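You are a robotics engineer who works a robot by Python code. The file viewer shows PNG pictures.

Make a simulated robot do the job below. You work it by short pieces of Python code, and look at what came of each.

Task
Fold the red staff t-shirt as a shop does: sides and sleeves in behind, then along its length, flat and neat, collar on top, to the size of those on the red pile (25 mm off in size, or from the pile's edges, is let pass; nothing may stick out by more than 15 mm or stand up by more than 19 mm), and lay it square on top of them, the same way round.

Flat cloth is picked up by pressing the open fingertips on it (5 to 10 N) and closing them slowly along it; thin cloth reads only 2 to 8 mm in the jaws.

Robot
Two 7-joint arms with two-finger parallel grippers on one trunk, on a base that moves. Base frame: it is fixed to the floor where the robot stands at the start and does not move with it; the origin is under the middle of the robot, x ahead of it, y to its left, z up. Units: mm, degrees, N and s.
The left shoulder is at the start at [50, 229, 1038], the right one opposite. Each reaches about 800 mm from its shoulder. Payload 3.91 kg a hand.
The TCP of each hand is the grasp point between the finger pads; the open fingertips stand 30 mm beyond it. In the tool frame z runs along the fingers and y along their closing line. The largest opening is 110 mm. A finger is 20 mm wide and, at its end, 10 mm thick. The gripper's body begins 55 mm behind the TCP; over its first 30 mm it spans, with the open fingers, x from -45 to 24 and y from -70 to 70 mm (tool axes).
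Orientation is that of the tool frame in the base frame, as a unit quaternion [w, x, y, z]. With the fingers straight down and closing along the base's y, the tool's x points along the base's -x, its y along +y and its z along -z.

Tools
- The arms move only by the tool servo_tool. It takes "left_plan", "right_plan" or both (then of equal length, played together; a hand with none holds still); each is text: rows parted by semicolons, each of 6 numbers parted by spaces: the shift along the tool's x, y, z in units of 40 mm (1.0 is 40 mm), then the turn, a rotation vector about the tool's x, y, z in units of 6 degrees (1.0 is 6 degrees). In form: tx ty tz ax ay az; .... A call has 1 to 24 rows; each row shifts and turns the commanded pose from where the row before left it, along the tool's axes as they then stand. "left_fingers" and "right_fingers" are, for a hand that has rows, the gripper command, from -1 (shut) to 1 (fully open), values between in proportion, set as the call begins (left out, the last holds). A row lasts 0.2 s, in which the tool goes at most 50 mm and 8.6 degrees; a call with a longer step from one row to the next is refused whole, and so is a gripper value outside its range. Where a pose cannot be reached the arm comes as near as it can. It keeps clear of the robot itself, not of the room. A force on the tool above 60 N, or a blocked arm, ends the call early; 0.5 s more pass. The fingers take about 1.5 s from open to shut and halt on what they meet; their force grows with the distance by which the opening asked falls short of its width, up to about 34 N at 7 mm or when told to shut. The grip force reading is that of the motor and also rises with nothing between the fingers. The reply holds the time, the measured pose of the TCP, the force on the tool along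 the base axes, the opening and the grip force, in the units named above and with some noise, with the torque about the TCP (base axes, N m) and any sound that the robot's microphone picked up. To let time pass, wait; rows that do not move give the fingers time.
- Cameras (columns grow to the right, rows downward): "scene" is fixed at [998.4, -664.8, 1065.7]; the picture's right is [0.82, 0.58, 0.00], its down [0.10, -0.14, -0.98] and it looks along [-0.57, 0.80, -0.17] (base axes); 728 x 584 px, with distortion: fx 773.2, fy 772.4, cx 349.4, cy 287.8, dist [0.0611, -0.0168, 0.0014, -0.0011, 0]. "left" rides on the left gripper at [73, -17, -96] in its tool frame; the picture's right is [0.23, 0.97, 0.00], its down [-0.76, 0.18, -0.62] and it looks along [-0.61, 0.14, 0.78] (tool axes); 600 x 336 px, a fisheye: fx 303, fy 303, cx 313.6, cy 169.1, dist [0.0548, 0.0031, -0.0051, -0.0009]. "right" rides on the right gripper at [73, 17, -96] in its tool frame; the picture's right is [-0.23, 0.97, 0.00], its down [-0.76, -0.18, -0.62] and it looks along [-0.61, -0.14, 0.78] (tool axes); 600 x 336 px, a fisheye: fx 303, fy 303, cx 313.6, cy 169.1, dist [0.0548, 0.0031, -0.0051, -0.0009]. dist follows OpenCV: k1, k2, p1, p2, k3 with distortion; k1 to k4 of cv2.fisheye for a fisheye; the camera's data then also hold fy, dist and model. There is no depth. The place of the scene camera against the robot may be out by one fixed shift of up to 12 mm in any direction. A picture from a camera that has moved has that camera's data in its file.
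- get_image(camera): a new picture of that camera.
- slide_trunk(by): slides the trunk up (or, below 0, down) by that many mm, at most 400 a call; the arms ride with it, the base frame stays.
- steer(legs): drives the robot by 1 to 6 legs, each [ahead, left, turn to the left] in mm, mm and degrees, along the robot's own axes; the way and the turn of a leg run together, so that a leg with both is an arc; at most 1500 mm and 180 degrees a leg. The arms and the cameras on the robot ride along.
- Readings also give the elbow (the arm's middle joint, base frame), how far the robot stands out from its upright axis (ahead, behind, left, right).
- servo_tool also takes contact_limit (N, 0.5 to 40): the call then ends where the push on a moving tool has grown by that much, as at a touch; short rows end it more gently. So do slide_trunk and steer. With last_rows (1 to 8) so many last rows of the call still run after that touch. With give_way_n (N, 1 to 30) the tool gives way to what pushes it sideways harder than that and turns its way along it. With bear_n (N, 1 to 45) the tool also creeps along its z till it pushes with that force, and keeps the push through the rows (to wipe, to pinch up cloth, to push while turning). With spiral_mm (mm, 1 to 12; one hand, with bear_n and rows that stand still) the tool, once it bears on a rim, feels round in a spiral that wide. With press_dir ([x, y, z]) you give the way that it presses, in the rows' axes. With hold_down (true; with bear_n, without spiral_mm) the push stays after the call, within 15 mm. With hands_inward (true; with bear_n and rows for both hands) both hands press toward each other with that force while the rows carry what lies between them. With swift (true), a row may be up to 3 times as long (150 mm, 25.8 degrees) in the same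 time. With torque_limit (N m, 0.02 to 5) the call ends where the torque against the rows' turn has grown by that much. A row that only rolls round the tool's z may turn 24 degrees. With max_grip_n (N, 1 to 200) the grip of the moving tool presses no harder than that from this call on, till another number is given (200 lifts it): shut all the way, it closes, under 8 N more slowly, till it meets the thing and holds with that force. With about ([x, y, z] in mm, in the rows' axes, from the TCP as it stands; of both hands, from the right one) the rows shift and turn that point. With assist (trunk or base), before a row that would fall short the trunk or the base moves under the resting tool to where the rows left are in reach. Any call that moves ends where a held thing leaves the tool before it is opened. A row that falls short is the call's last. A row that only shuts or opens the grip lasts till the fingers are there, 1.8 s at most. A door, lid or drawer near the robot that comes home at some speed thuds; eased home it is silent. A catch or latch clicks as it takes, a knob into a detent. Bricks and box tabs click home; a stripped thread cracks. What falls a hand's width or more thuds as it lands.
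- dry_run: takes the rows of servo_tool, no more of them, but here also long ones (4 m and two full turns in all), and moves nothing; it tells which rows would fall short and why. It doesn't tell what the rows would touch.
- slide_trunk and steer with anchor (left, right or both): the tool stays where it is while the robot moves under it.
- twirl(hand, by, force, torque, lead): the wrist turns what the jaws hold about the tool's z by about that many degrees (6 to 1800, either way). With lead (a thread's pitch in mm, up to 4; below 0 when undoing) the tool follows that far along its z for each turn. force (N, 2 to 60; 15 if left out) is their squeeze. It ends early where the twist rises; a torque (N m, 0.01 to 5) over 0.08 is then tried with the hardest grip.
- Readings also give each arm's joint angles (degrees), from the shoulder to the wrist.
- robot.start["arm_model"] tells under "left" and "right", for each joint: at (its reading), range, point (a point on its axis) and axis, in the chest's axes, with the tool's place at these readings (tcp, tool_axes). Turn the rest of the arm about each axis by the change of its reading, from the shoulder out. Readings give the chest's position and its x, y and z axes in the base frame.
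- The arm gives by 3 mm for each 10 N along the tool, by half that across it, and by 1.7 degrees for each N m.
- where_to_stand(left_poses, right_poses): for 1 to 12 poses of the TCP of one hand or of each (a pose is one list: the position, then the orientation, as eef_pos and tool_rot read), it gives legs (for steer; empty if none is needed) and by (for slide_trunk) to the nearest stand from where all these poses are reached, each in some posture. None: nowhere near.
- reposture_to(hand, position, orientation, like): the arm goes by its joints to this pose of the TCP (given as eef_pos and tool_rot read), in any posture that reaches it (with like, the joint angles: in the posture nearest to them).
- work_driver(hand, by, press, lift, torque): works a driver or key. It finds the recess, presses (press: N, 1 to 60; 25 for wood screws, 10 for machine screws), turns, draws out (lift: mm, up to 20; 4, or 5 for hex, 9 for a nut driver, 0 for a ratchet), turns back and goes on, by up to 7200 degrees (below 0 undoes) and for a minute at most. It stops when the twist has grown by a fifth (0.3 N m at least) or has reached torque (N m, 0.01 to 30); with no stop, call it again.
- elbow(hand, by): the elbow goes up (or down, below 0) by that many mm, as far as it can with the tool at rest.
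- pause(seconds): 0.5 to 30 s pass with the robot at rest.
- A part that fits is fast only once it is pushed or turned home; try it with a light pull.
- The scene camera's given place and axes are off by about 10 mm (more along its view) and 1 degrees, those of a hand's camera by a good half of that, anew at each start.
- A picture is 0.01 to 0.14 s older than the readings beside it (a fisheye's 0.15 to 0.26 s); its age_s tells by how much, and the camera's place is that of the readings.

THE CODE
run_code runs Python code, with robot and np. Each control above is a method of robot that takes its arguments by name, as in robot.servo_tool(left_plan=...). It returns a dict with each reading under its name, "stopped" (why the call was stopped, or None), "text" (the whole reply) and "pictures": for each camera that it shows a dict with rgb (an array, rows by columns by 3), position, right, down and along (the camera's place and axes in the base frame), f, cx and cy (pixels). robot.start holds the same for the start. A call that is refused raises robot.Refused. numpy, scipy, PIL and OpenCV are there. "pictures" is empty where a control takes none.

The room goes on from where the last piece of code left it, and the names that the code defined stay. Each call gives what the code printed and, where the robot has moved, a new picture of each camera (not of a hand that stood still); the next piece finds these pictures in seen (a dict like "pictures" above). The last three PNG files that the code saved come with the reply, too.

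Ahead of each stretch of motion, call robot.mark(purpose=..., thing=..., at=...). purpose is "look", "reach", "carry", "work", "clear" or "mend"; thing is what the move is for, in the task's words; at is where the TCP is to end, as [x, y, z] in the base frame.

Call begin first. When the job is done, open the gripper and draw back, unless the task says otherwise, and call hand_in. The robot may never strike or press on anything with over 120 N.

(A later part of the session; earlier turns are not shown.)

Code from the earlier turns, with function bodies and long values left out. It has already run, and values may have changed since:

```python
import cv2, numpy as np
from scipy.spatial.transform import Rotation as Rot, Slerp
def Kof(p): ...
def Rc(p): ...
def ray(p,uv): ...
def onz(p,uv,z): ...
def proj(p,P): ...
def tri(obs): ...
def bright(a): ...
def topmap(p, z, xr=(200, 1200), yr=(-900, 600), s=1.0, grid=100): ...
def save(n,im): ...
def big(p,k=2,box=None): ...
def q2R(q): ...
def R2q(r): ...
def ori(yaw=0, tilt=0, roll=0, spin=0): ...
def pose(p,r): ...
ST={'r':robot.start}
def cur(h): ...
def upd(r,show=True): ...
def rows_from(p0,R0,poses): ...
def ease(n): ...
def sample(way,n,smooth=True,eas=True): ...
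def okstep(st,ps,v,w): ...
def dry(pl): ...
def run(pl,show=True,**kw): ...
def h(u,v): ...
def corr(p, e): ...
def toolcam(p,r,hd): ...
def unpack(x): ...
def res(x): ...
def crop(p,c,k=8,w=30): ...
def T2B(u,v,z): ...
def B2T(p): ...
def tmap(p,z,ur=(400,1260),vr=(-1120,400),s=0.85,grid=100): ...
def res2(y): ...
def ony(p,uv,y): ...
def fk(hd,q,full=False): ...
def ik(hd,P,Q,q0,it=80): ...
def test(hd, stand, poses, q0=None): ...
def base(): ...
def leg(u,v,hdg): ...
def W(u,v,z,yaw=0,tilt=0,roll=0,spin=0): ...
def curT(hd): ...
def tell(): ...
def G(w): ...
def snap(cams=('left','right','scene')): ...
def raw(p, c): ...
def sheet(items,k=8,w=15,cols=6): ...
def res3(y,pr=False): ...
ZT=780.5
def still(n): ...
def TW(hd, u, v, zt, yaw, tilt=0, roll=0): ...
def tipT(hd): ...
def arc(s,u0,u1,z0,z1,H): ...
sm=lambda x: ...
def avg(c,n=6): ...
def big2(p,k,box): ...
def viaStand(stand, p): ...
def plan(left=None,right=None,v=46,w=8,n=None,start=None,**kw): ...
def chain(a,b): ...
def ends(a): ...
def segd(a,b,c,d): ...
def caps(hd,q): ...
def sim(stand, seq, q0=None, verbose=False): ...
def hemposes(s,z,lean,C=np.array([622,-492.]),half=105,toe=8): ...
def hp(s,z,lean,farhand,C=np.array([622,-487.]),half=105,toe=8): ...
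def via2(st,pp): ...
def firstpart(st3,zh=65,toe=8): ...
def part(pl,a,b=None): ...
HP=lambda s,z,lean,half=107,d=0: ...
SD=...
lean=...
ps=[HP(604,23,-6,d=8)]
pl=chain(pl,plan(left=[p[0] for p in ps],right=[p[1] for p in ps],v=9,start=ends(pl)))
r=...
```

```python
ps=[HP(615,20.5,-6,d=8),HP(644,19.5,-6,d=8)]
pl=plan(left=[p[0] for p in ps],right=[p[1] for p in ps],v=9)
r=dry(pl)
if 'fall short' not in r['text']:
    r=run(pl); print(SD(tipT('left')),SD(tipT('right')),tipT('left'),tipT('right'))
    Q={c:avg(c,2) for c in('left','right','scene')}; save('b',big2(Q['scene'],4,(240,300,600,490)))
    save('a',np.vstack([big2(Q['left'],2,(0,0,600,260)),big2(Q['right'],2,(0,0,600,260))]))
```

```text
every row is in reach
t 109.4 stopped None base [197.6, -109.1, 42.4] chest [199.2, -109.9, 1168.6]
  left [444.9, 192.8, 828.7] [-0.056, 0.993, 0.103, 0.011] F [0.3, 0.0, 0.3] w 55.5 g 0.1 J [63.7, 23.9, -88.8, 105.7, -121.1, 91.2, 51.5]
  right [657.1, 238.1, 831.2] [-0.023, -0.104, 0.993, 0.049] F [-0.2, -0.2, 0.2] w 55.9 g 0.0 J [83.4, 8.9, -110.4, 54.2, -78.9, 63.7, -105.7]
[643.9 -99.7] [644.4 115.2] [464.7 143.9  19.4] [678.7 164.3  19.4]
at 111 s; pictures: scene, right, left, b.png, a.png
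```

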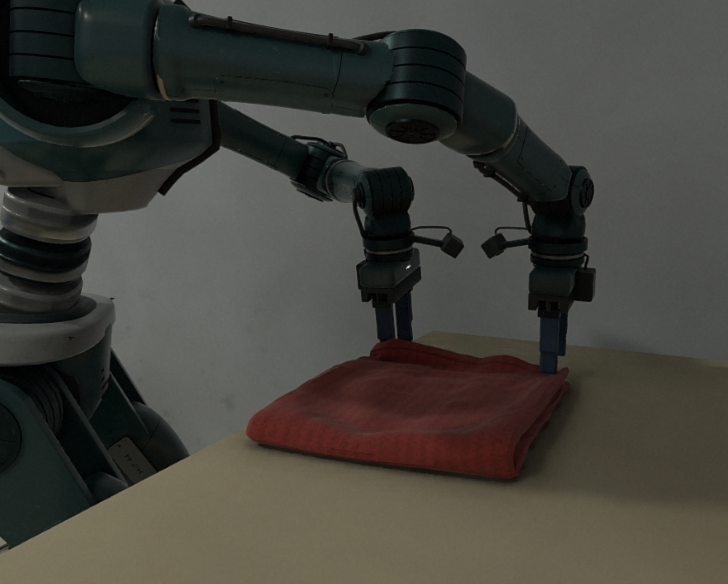

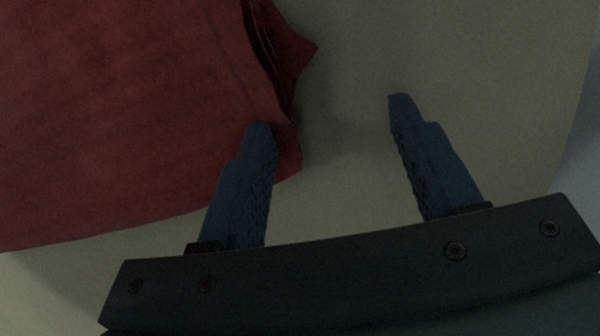

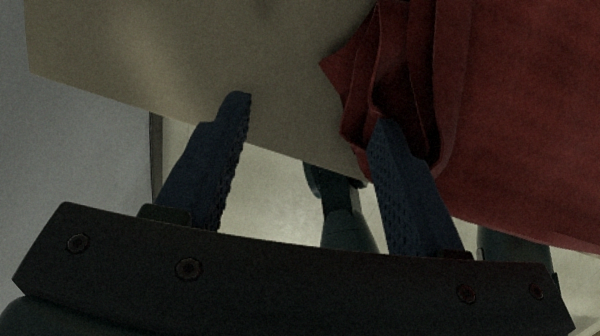

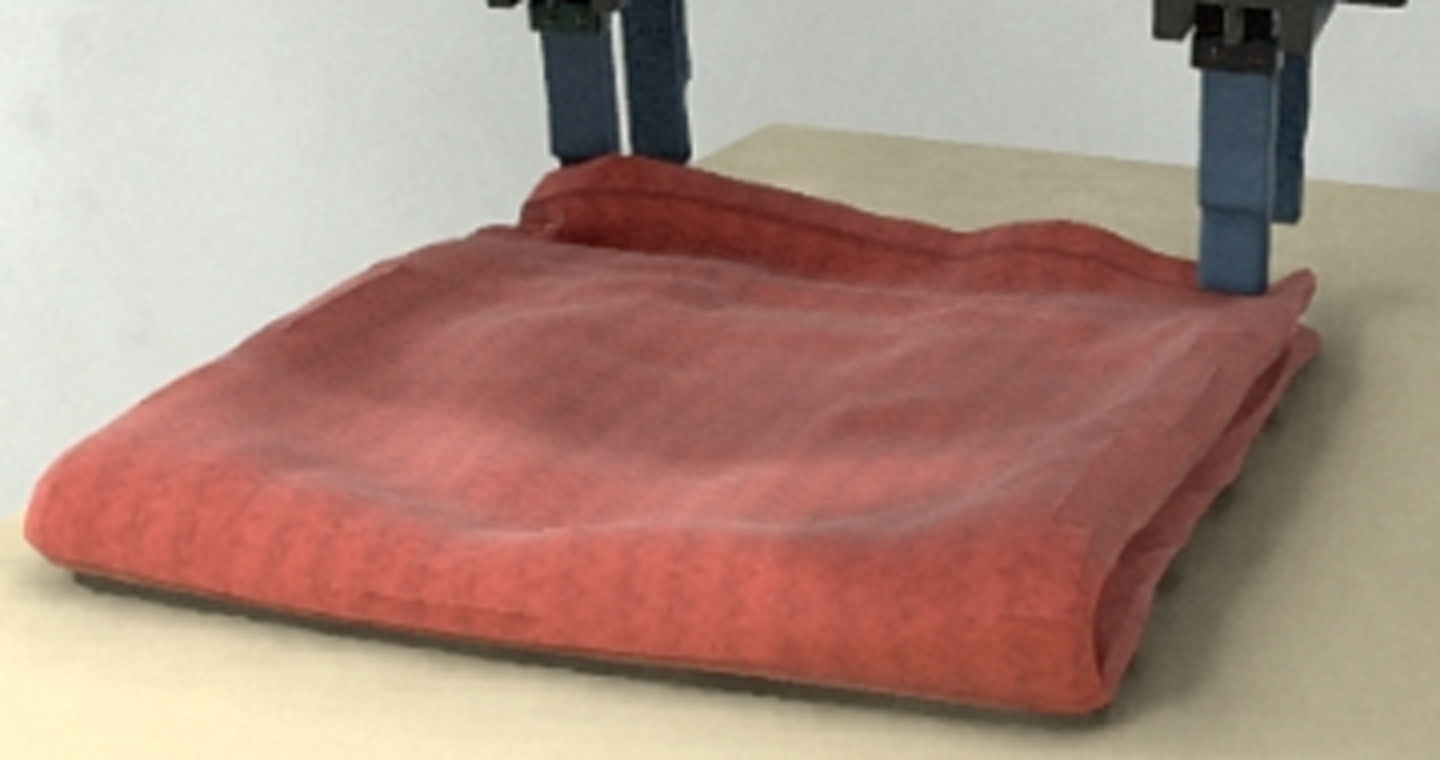

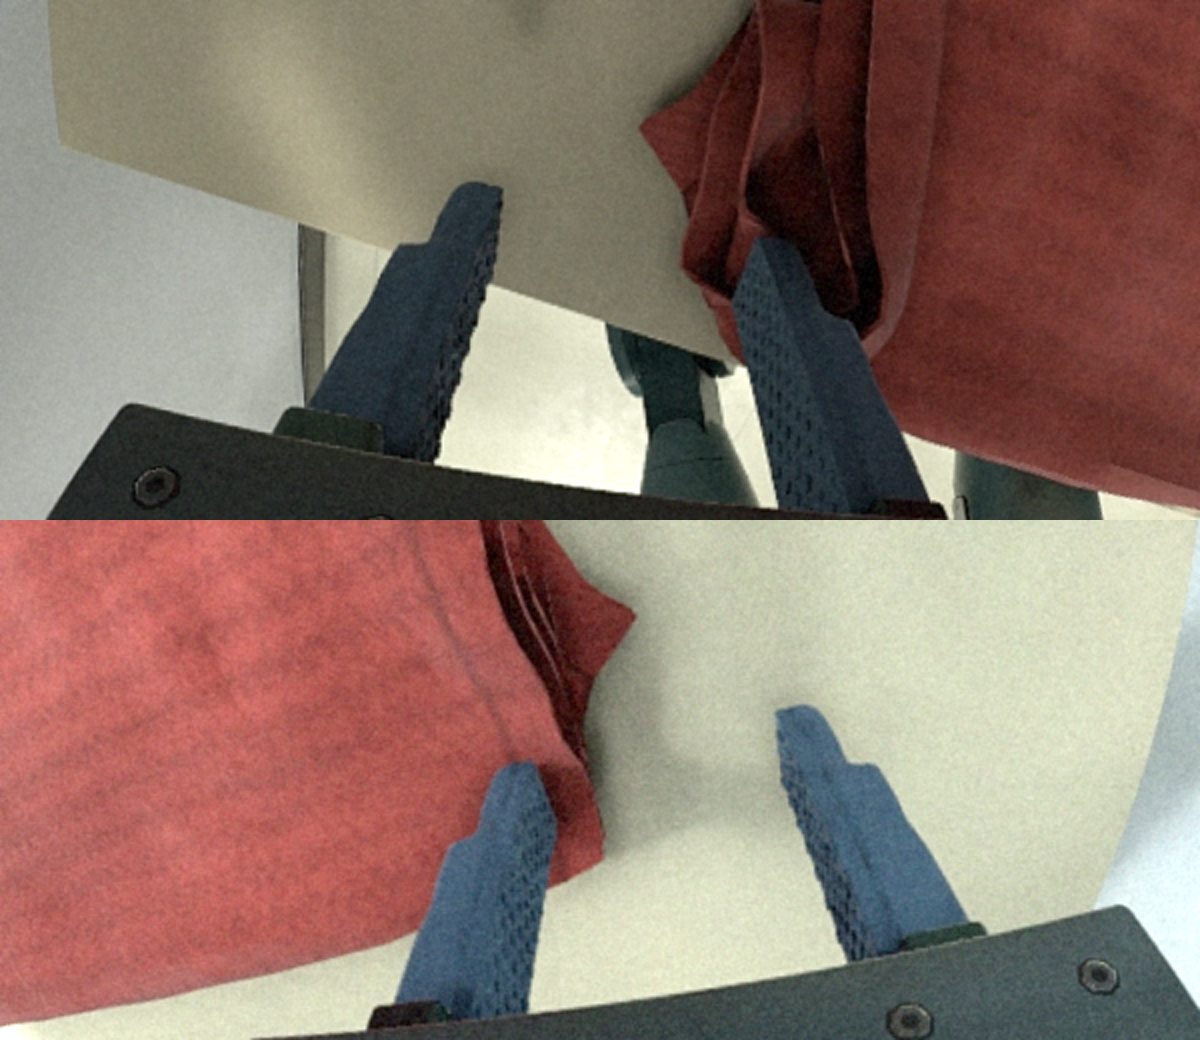

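```python
robot.mark(purpose='work',thing='press the hem edge of the red t-shirt flat',at=ST['r']['right_eef_pos'])
r=upd(robot.servo_tool(right_plan=still(7),bear_n=8,hold_down=True)); print(tipT('right'))
HL=lambda s,z,lean,d: HP(s,z,lean,d=d+107)[0]
pl=plan(left=[HL(644,55,-6,-97),HL(595,58,-6,-88),HL(584,24,-6,-88)],v=20)
pl=chain(pl,plan(left=[HL(610,21.5,-6,-88),HL(640,20,-6,-88)],v=9,start=ends(pl)))
r=dry(pl)
if 'fall short' not in r['text']:
    r=run(pl); print(SD(tipT('left')),tipT('left'))
    Q={c:avg(c,2) for c in('left','right','scene')}; save('b',big2(Q['scene'],4,(240,300,600,490)))
    save('a',np.vstack([big2(Q['left'],2,(0,0,600,260)),big2(Q['right'],2,(0,0,600,260))]))
```

```text
t 113.2 stopped None base [197.6, -109.2, 42.4] chest [198.4, -110.5, 1168.5]
  left [445.1, 192.3, 829.0] [-0.057, 0.993, 0.102, 0.011] F [0.1, 0.1, 0.4] w 55.5 g 0.0 J [63.7, 23.8, -88.8, 105.6, -121.1, 91.2, 51.5]
  right [657.2, 239.2, 820.6] [-0.021, -0.103, 0.993, 0.045] F [-0.2, -1.9, 8.3] w 55.9 g 0.3 J [82.0, 7.6, -110.6, 51.7, -79.2, 63.5, -106.6]
[679.  165.1   8.7]
every row is in reach
t 117.4 stopped None base [197.6, -109.1, 42.4] chest [198.5, -110.5, 1168.5]
  left [457.1, 192.0, 829.3] [-0.051, 0.993, 0.102, 0.01] F [0.3, -0.4, 0.2] w 55.5 g 0.0 J [64.3, 22.2, -88.6, 102.9, -120.0, 90.5, 50.3]
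  right [657.1, 239.2, 820.6] [-0.021, -0.103, 0.993, 0.045] F [-0.2, -1.9, 7.9] w 55.9 g 0.7 J [82.0, 7.5, -110.6, 51.7, -79.2, 63.5, -106.6]
[640.3 -88. ] [476.7 141.5  20. ]
at 117 s; pictures: scene, right, left, b.png, a.png
```

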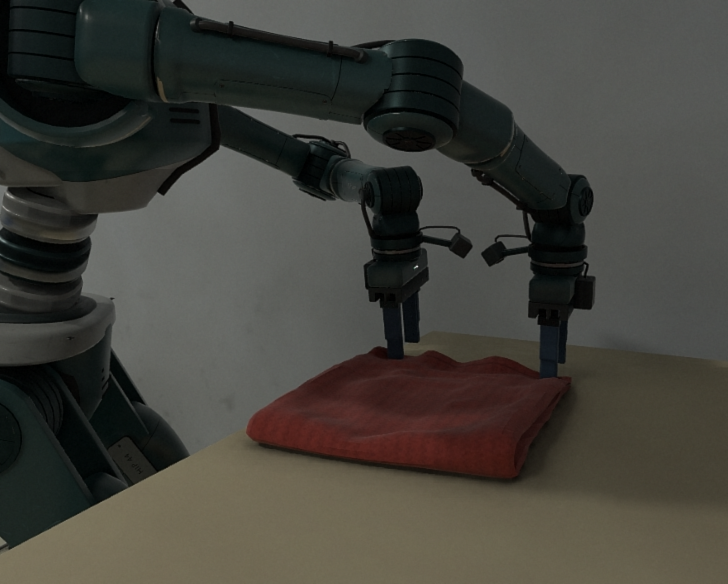

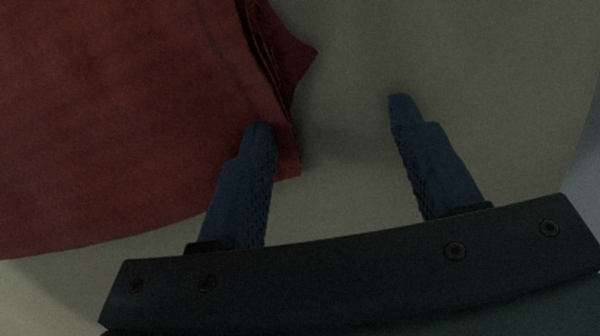

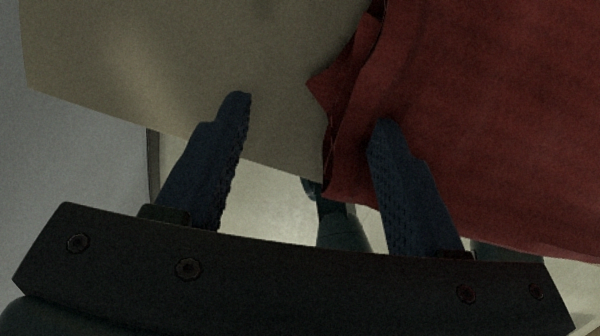

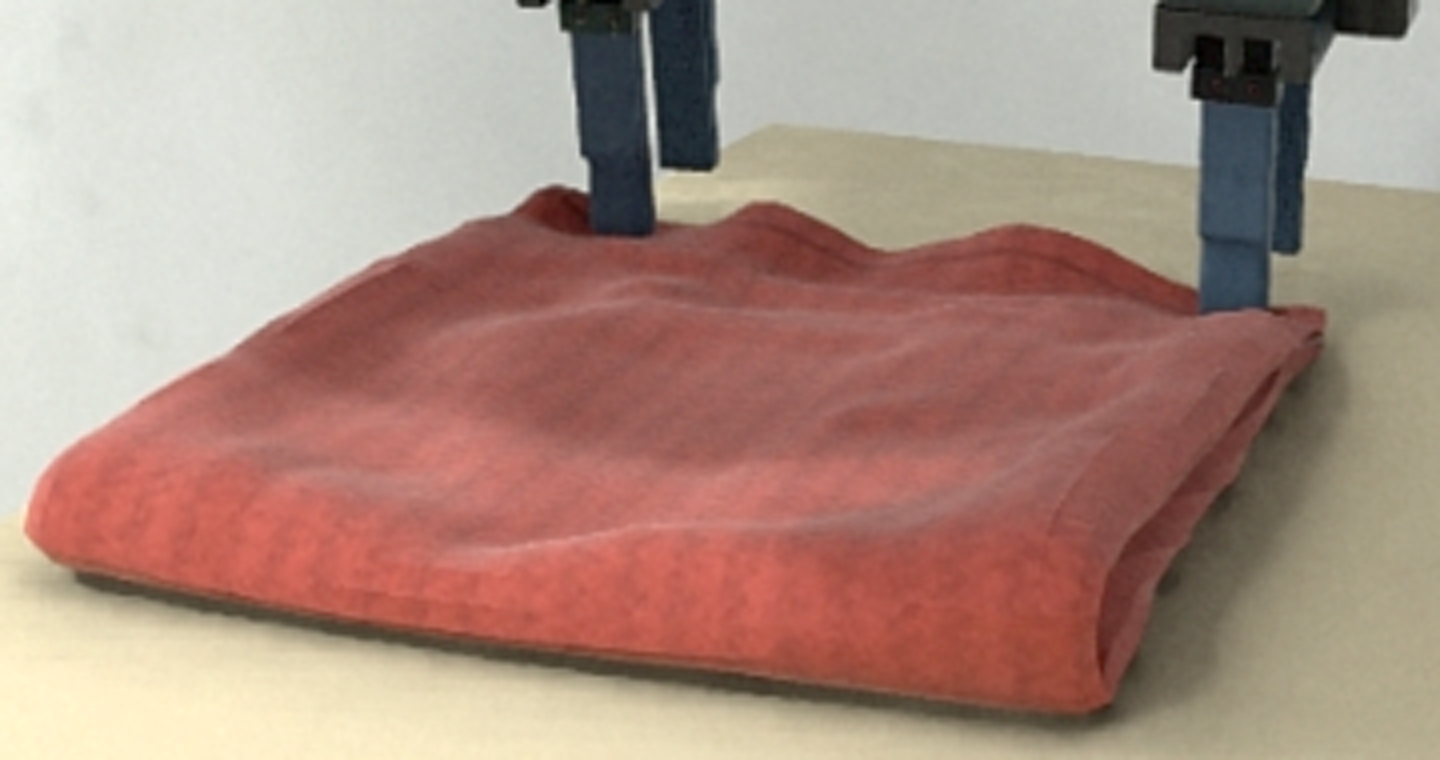

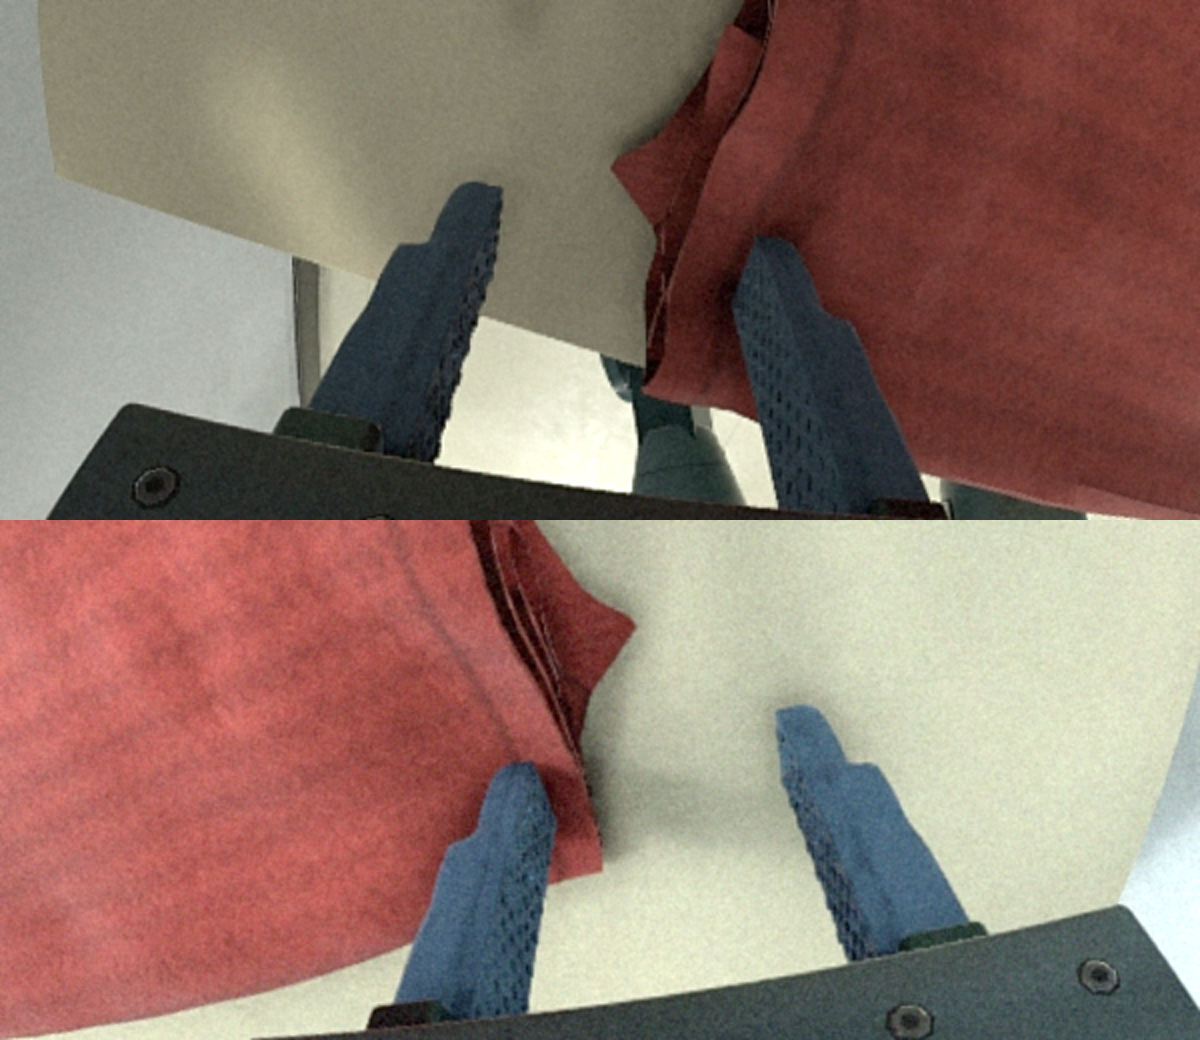

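```python
Q0=Q
r=upd(robot.servo_tool(left_plan=still(6),bear_n=8),False); print(tipT('left'))
def SP(s,z,dl,dr,lean=0):
    return HP(s,z,lean,d=dl+107)[0],HP(s,z,lean,d=dr-107)[1]
def go2(ps,v=30,**kw):
    return plan(left=[p[0] for p in ps],right=[p[1] for p in ps],v=v,**kw)
a=SD(tipT('left'));b=SD(tipT('right'))
pl=go2([(HP(a[0],44,-5,d=a[1]+107)[0],HP(b[0],44,-5,d=b[1]-107)[1]),SP(550,52,-108,124),SP(520,22,-110,124)],v=30)
pl2=go2([SP(520,45,-110,124),SP(390,58,-113,124),SP(355,24,-114,123)],v=30,start=ends(pl))
r=dry(chain(pl,pl2))
```

```text
[477.9 142.   10.6]
every row is in reach
at 119 s; pictures: scene, left
```

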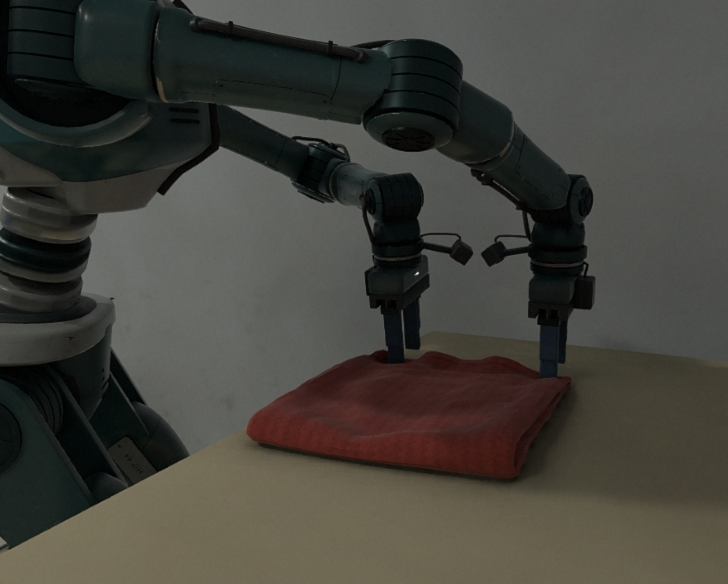

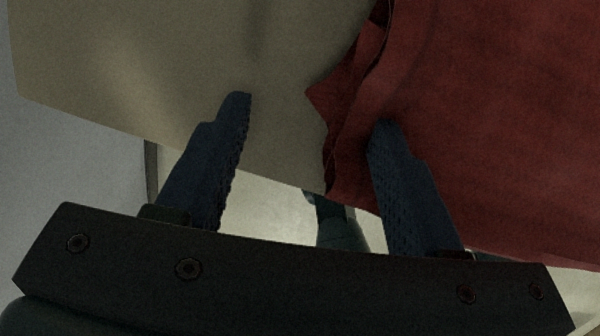

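```python
def lift2(z):
    o=[]
    for hd in('left','right'):
        p,r=cur(hd); o.append((p+[0,0,z-tipT(hd)[2]],r))
    return tuple(o)
def press(n=6,f=12,hands=('left','right'),**kw):
    r=upd(robot.servo_tool(**{hd+'_plan':still(n) for hd in hands},bear_n=f,**kw),False)
    print('press',[(tipT(hd),r[hd+'_contact_force'][2]) for hd in hands],r['stopped']); return r
robot.mark(purpose='work',thing='pat the folded red t-shirt flat',at=SP(345,12,-114,123)[1][0].tolist())
r=run(go2([lift2(44),SP(535,50,-110,124),SP(505,20,-111,124)],v=28),False); press()
Qa=snap(('scene',))
pl=go2([lift2(42),SP(380,56,-113,124),SP(346,24,-114,123)],v=28); r=dry(pl)
if 'fall short' not in r['text']:
    r=run(pl,False); press(7)
Q=snap(); save('b',big2(Q['scene'],4,(240,300,600,490)))
```

```text
press [(array([466.5,   4.7,   9.3]), 11.3), (array([700.5,  27.1,   8.9]), 11.9)] None
every row is in reach
press [(array([ 478.2, -153.2,    9.4]), 12.0), (array([ 713.6, -132.2,    9. ]), 13.8)] None
at 129 s; pictures: scene, right, left, b.png
```

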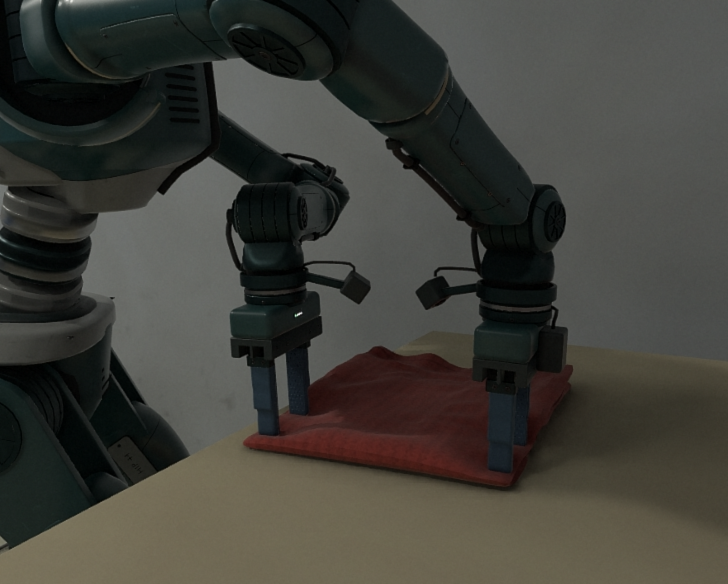

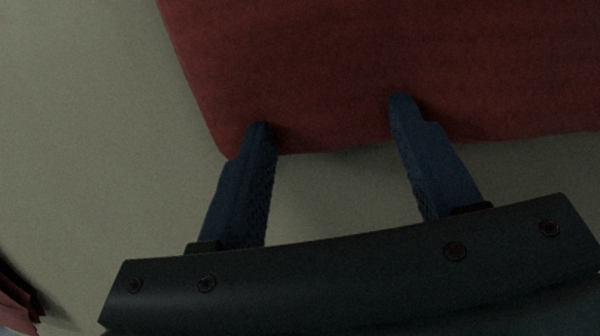

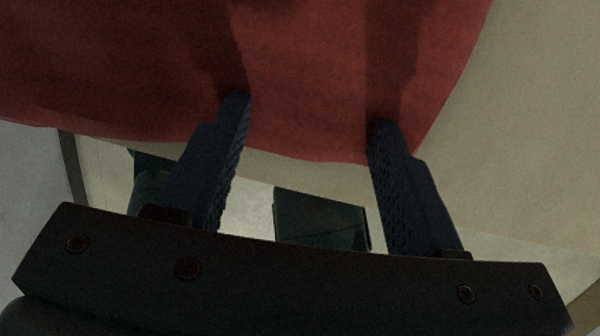

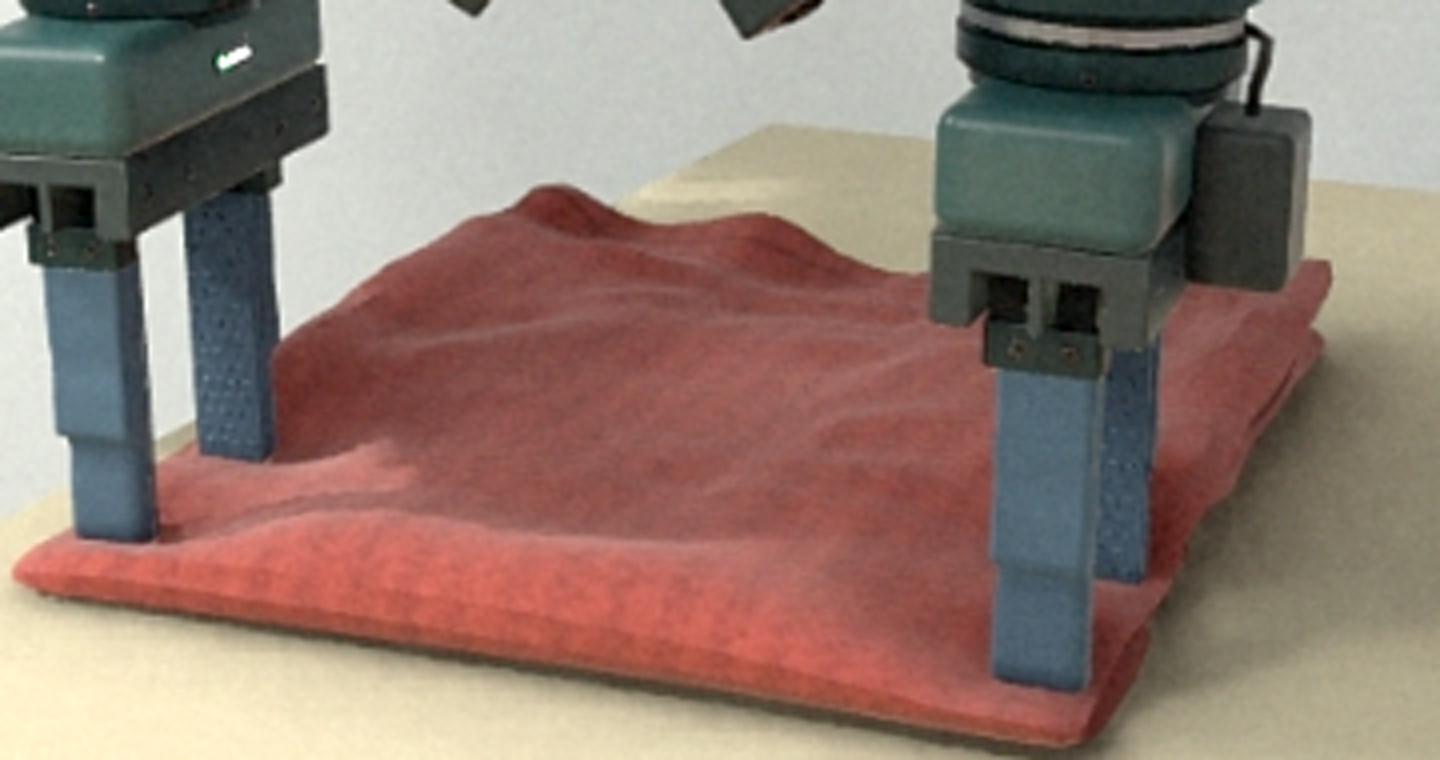

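```python
save('a',np.hstack([tmap(Q['left'],ZT+6,(400,800),(-260,0),2,20),tmap(Q['right'],ZT+6,(400,800),(-260,0),2,20)]))
save('b',np.hstack([tmap(Q0['left'],ZT+6,(400,800),(-40,220),2,20),tmap(Q0['right'],ZT+6,(400,800),(-40,220),2,20)]))
def PK(cu,cv,ang,z,sl=83,sr=-145):
    a=np.array([np.cos(np.radians(ang)),np.sin(np.radians(ang))]); c=np.array([cu,cv])
    return TW('left',*(c+sl*a),z,ang),TW('right',*(c+sr*a),z,ang-180)
A0=94.5
rot=[PK(587,-27,A0,12),PK(600,-45,A0+22,12),PK(603,-63,A0+43,12),PK(585,-82,A0+65,12),PK(549,-100,180,12)]
b=base(); _=sim((b[0],b[1],b[2],1168),[lift2(50),PK(587,-27,A0,50)]+rot,verbose=True)
```

```text
left [ 477.1 -153.2  859.5] e 0.0 [  61.  -20.  -94.   89. -120.   95.   78.] elb z 1028
right [ 714.7 -132.2  862. ] e 0.0 [  95.   60. -118.  103.  -91.   67. -107.] elb z 1173
   clear 38
left [580.5  55.7 859.5] e 0.2 [  76.   -1.  -95.   76. -102.   82.  -43.] elb z 1093
right [ 598.4 -171.6  862. ] e 0.0 [  91.   71. -117.  131. -108.   70.    4.] elb z 1161
   clear 20
left [580.5  55.7 821.5] e 0.0 [  73.   -2.  -97.   73. -104.   79.  -45.] elb z 1075
right [ 598.4 -171.6  824. ] e 0.0 [  84.   68. -117.  127. -113.   66.    6.] elb z 1144
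   clear 20
left [563.   29.3 821.5] e 0.0 [  72.   -2.  -97.   77. -107.   80.  -17.] elb z 1068
right [ 664.7 -174.8  824. ] e 0.0 [  85.   69. -115.  115. -105.   64.  -30.] elb z 1149
   clear 20
left [541.8  -6.9 821.5] e 0.0 [  70.   -4.  -97.   82. -109.   82.   10.] elb z 1059
right [ 709.9 -161.   824. ] e 0.0 [  85.   65. -113.  105. -100.   64.  -59.] elb z 1147
   clear 20
left [507.3 -52.9 821.5] e 0.0 [  67.   -7.  -98.   88. -113.   85.   41.] elb z 1045
right [ 720.8 -132.8  824. ] e 0.0 [  84.   59. -111.  100.  -98.   65.  -81.] elb z 1142
   clear 20
left [ 466.  -100.   821.5] e 0.0 [  63.  -11.  -99.   94. -117.   88.   71.] elb z 1028
right [ 694. -100.  824.] e 0.0 [  83.   55. -109.  102. -100.   66.  -94.] elb z 1137
   clear 20
at 129 s; pictures: a.png, b.png
```

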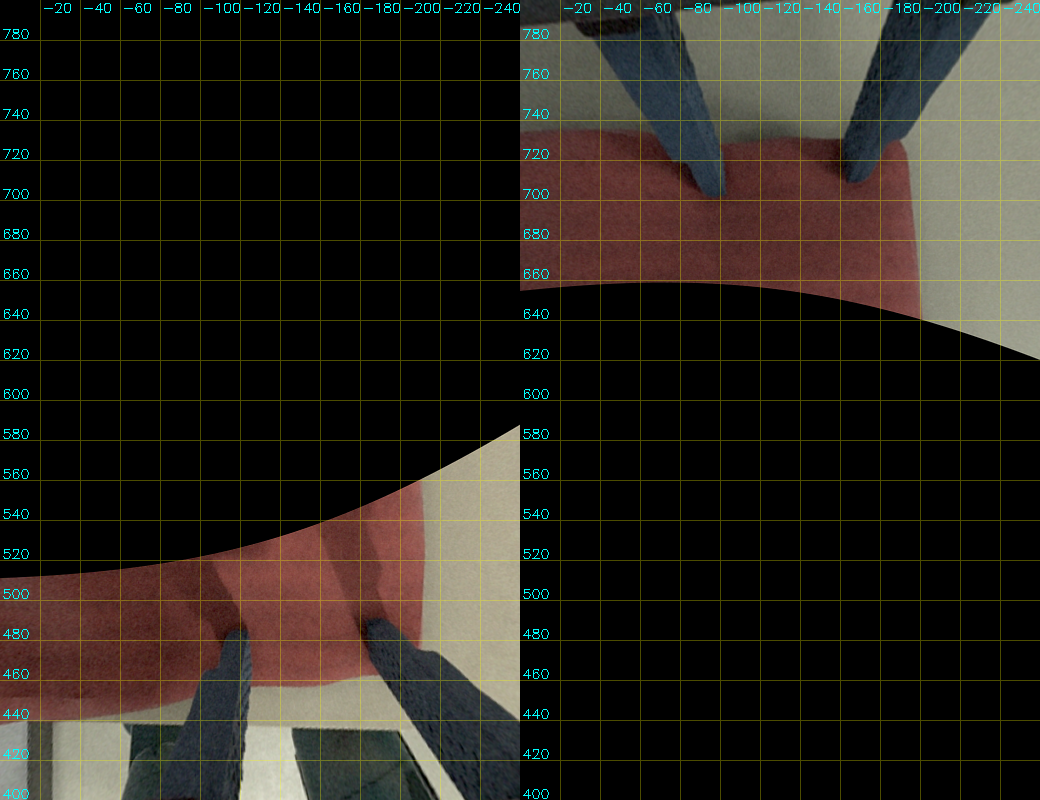

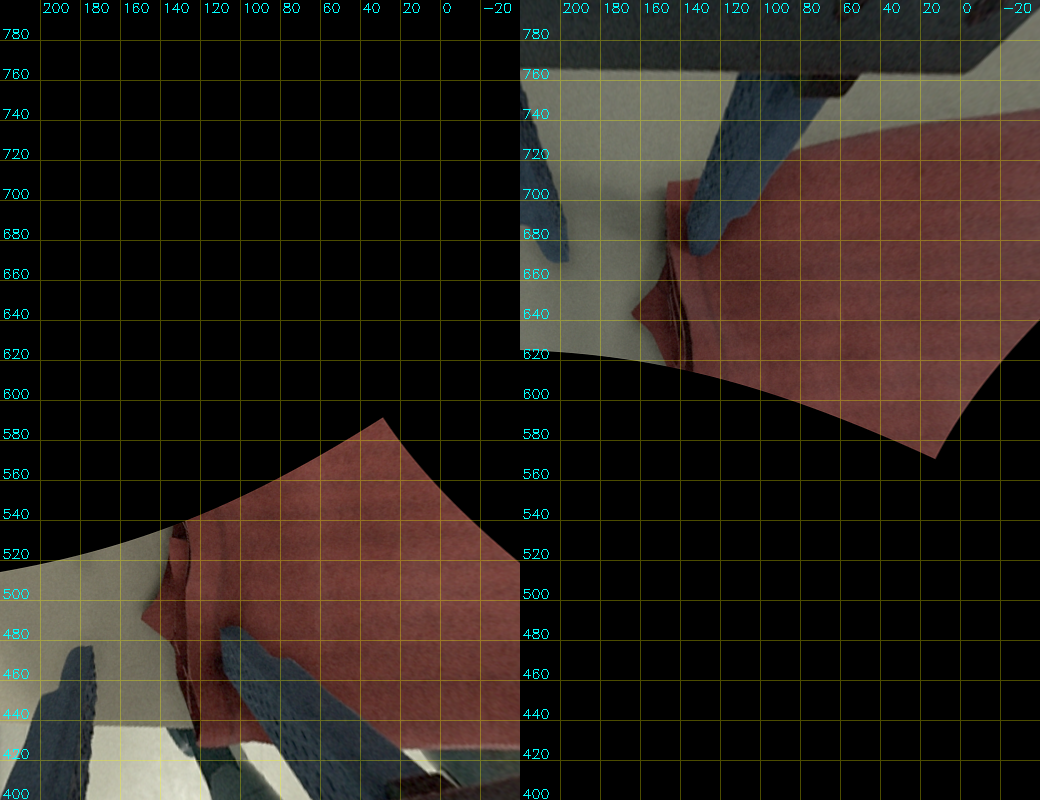

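```python
A0=94.8; PK2=lambda cu,cv,ang,z: PK(cu,cv,ang,z,85,-157)
pl0=go2([lift2(40)],n=2)
mid=(TW('left',505,-50,60,150),TW('right',685,-185,60,-40))
pl=chain(pl0,go2([mid,PK2(582,-23,A0,55),PK2(582,-23,A0,22)],v=35,start=ends(pl0)))
n=20; s=ease(n)
cu=np.interp(s,[0,.25,.5,.75,1],[582,597,600,580,541]); from scipy.interpolate import CubicSpline
cu=CubicSpline([0,.25,.5,.75,1],[582,597,600,580,541])(s); cv=-23-77*s; an=A0+(180-A0)*s
rp=[PK2(cu[i],cv[i],an[i],12) for i in range(n)]
plr={'left':(None,[p[0] for p in rp]),'right':(None,[p[1] for p in rp])}
print(len(pl['left'][1])); r=dry(pl); r2=dry(chain(pl,plr))
if 'fall short' not in r['text']+r2['text']:
    robot.mark(purpose='reach',thing='folded red t-shirt, to turn it',at=pl['right'][1][-1][0].tolist())
    r=run(part(pl,0,3),False); r=run(part(pl,3),left_fingers=1,right_fingers=1)
    press(6,8)
    Q=snap(); save('b',big2(Q['scene'],4,(240,300,600,500)))
```

```text
16
every row is in reach
every row is in reach
t 133.4 stopped None base [197.6, -109.1, 42.4] chest [198.8, -109.7, 1169.4]
  left [563.6, 126.6, 828.1] [-0.002, 0.773, -0.635, -0.004] F [0.3, 0.1, 0.5] w 109.8 g 0.1 J [72.2, 0.1, -95.4, 75.3, -106.4, 81.0, -43.9]
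  right [611.4, -110.6, 828.5] [-0.002, 0.635, 0.772, -0.001] F [-0.2, 0.0, 0.5] w 109.8 g 0.1 J [90.4, 69.2, -125.0, 128.9, -113.1, 63.5, 6.4]
press [(array([574.7,  61.4,   8.1]), 6.5), (array([ 593.9, -179.6,   10.6]), 6.5)] None
at 135 s; pictures: scene, right, left, b.png
```

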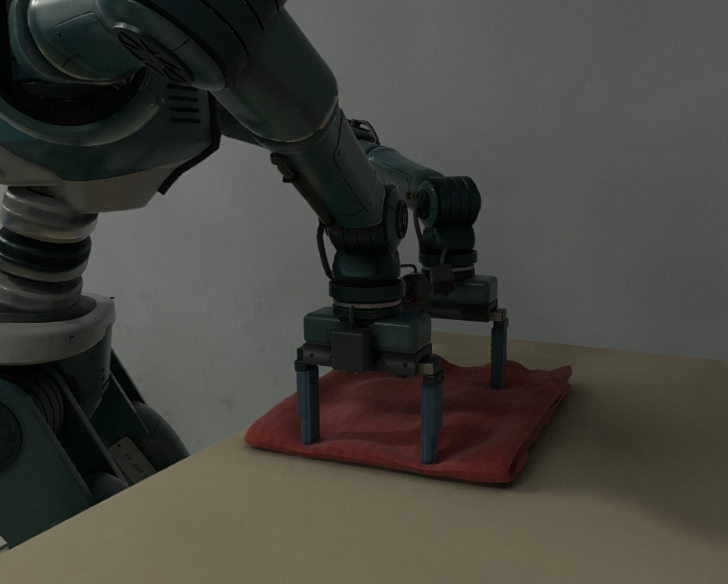

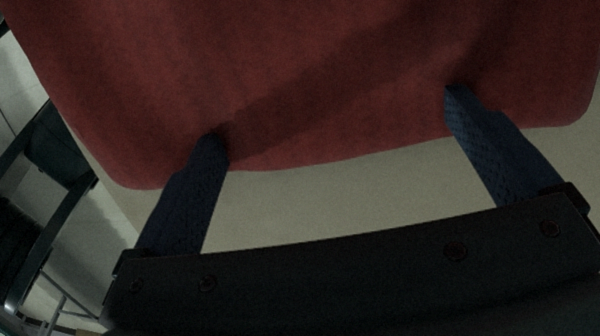

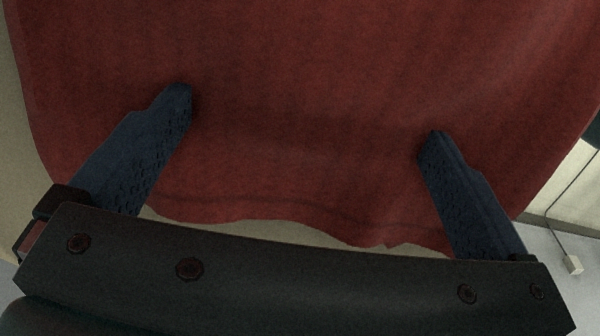

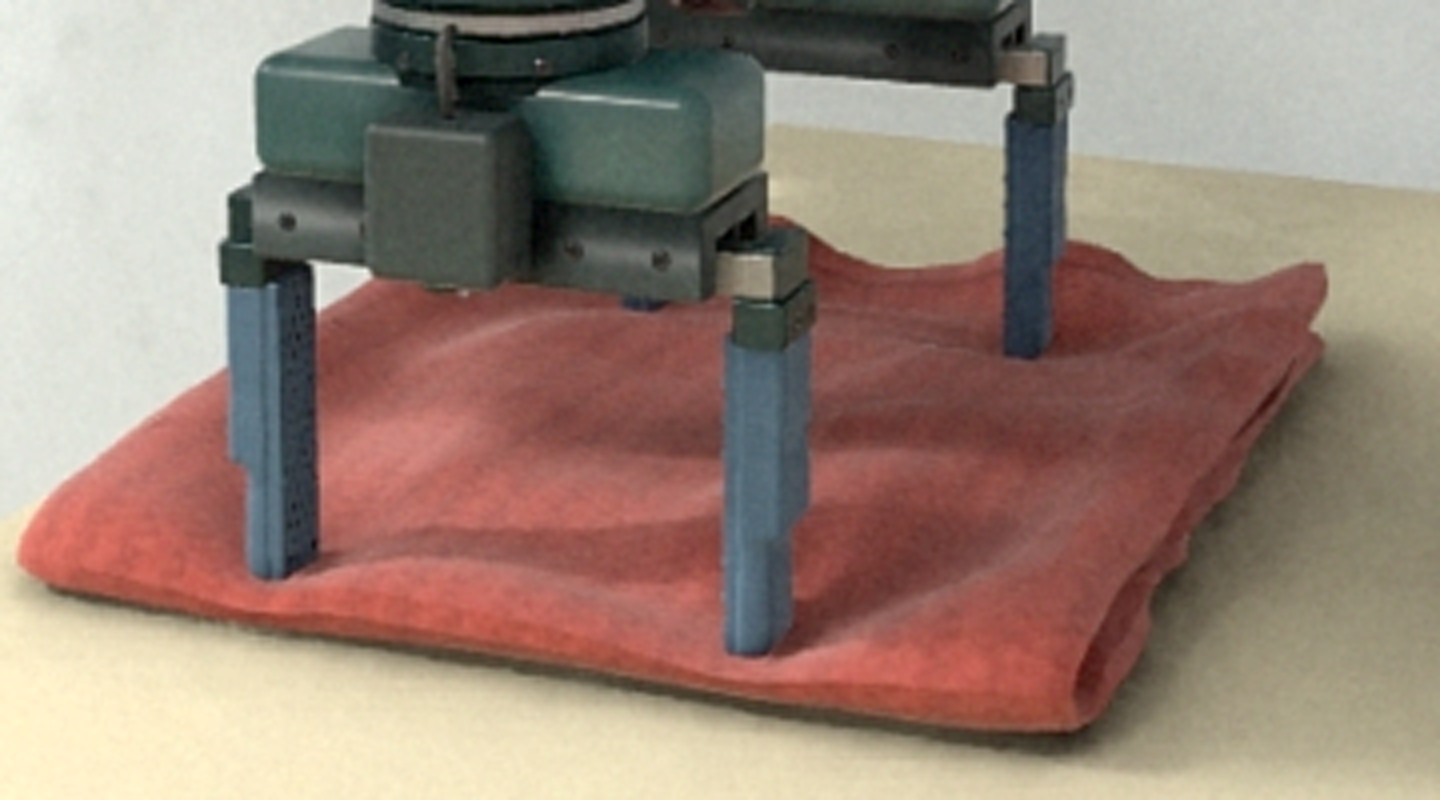

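```python
def rigid(hd,c0,c1,da):
    p,r=cur(hd); P=B2T(p); Rd=Rot.from_euler('z',da,degrees=True)
    return (T2B(*(Rd.apply(P-[c0[0],c0[1],0])+[c1[0],c1[1],0])),Rd*r)
plr={hd:(cur(hd),[rigid(hd,(582,-23),(cu[i],cv[i]),an[i]-A0) for i in range(n)]) for hd in('left','right')}
robot.mark(purpose='work',thing='turn the folded red t-shirt on the table',at=plr['right'][1][-1][0].tolist())
r=run(plr,bear_n=3.5); tell(); print(tipT('left'),tipT('right'))
Q=snap(); save('b',big2(Q['scene'],3,(140,280,620,520))); save('a',tmap(Q['scene'],ZT+10,(330,800),(-320,120),2,20))
```

```text
t 139.5 stopped None base [197.6, -109.1, 42.4] chest [198.5, -109.8, 1169.0]
  left [465.2, -47.1, 819.5] [0.002, 0.998, 0.059, -0.007] F [0.5, 1.1, 2.7] w 109.8 g 0.1 J [57.0, -9.3, -95.3, 95.1, -121.5, 93.5, 69.3]
  right [706.3, -20.3, 822.6] [-0.001, -0.055, 0.998, -0.002] F [1.3, -0.3, 4.0] w 109.8 g 0.1 J [89.8, 52.6, -119.3, 101.1, -96.1, 61.4, -93.8]
left uvz [ 456.7 -100.   819.5] z-axis [-0.014, -0.003, -1.0] yaw -179.8 elbow [ 337.3  174.6 1003.1]
right uvz [ 699.3 -101.   822.6] z-axis [-0.002, -0.004, -1.0] yaw -0.3 elbow [ 662.  -360.3 1159.1]
base [ 183.8 -131.    35.8]
[ 456.3 -100.1   10. ] [ 699.3 -101.1   10.6]
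at 140 s; pictures: scene, right, left, b.png, a.png
```

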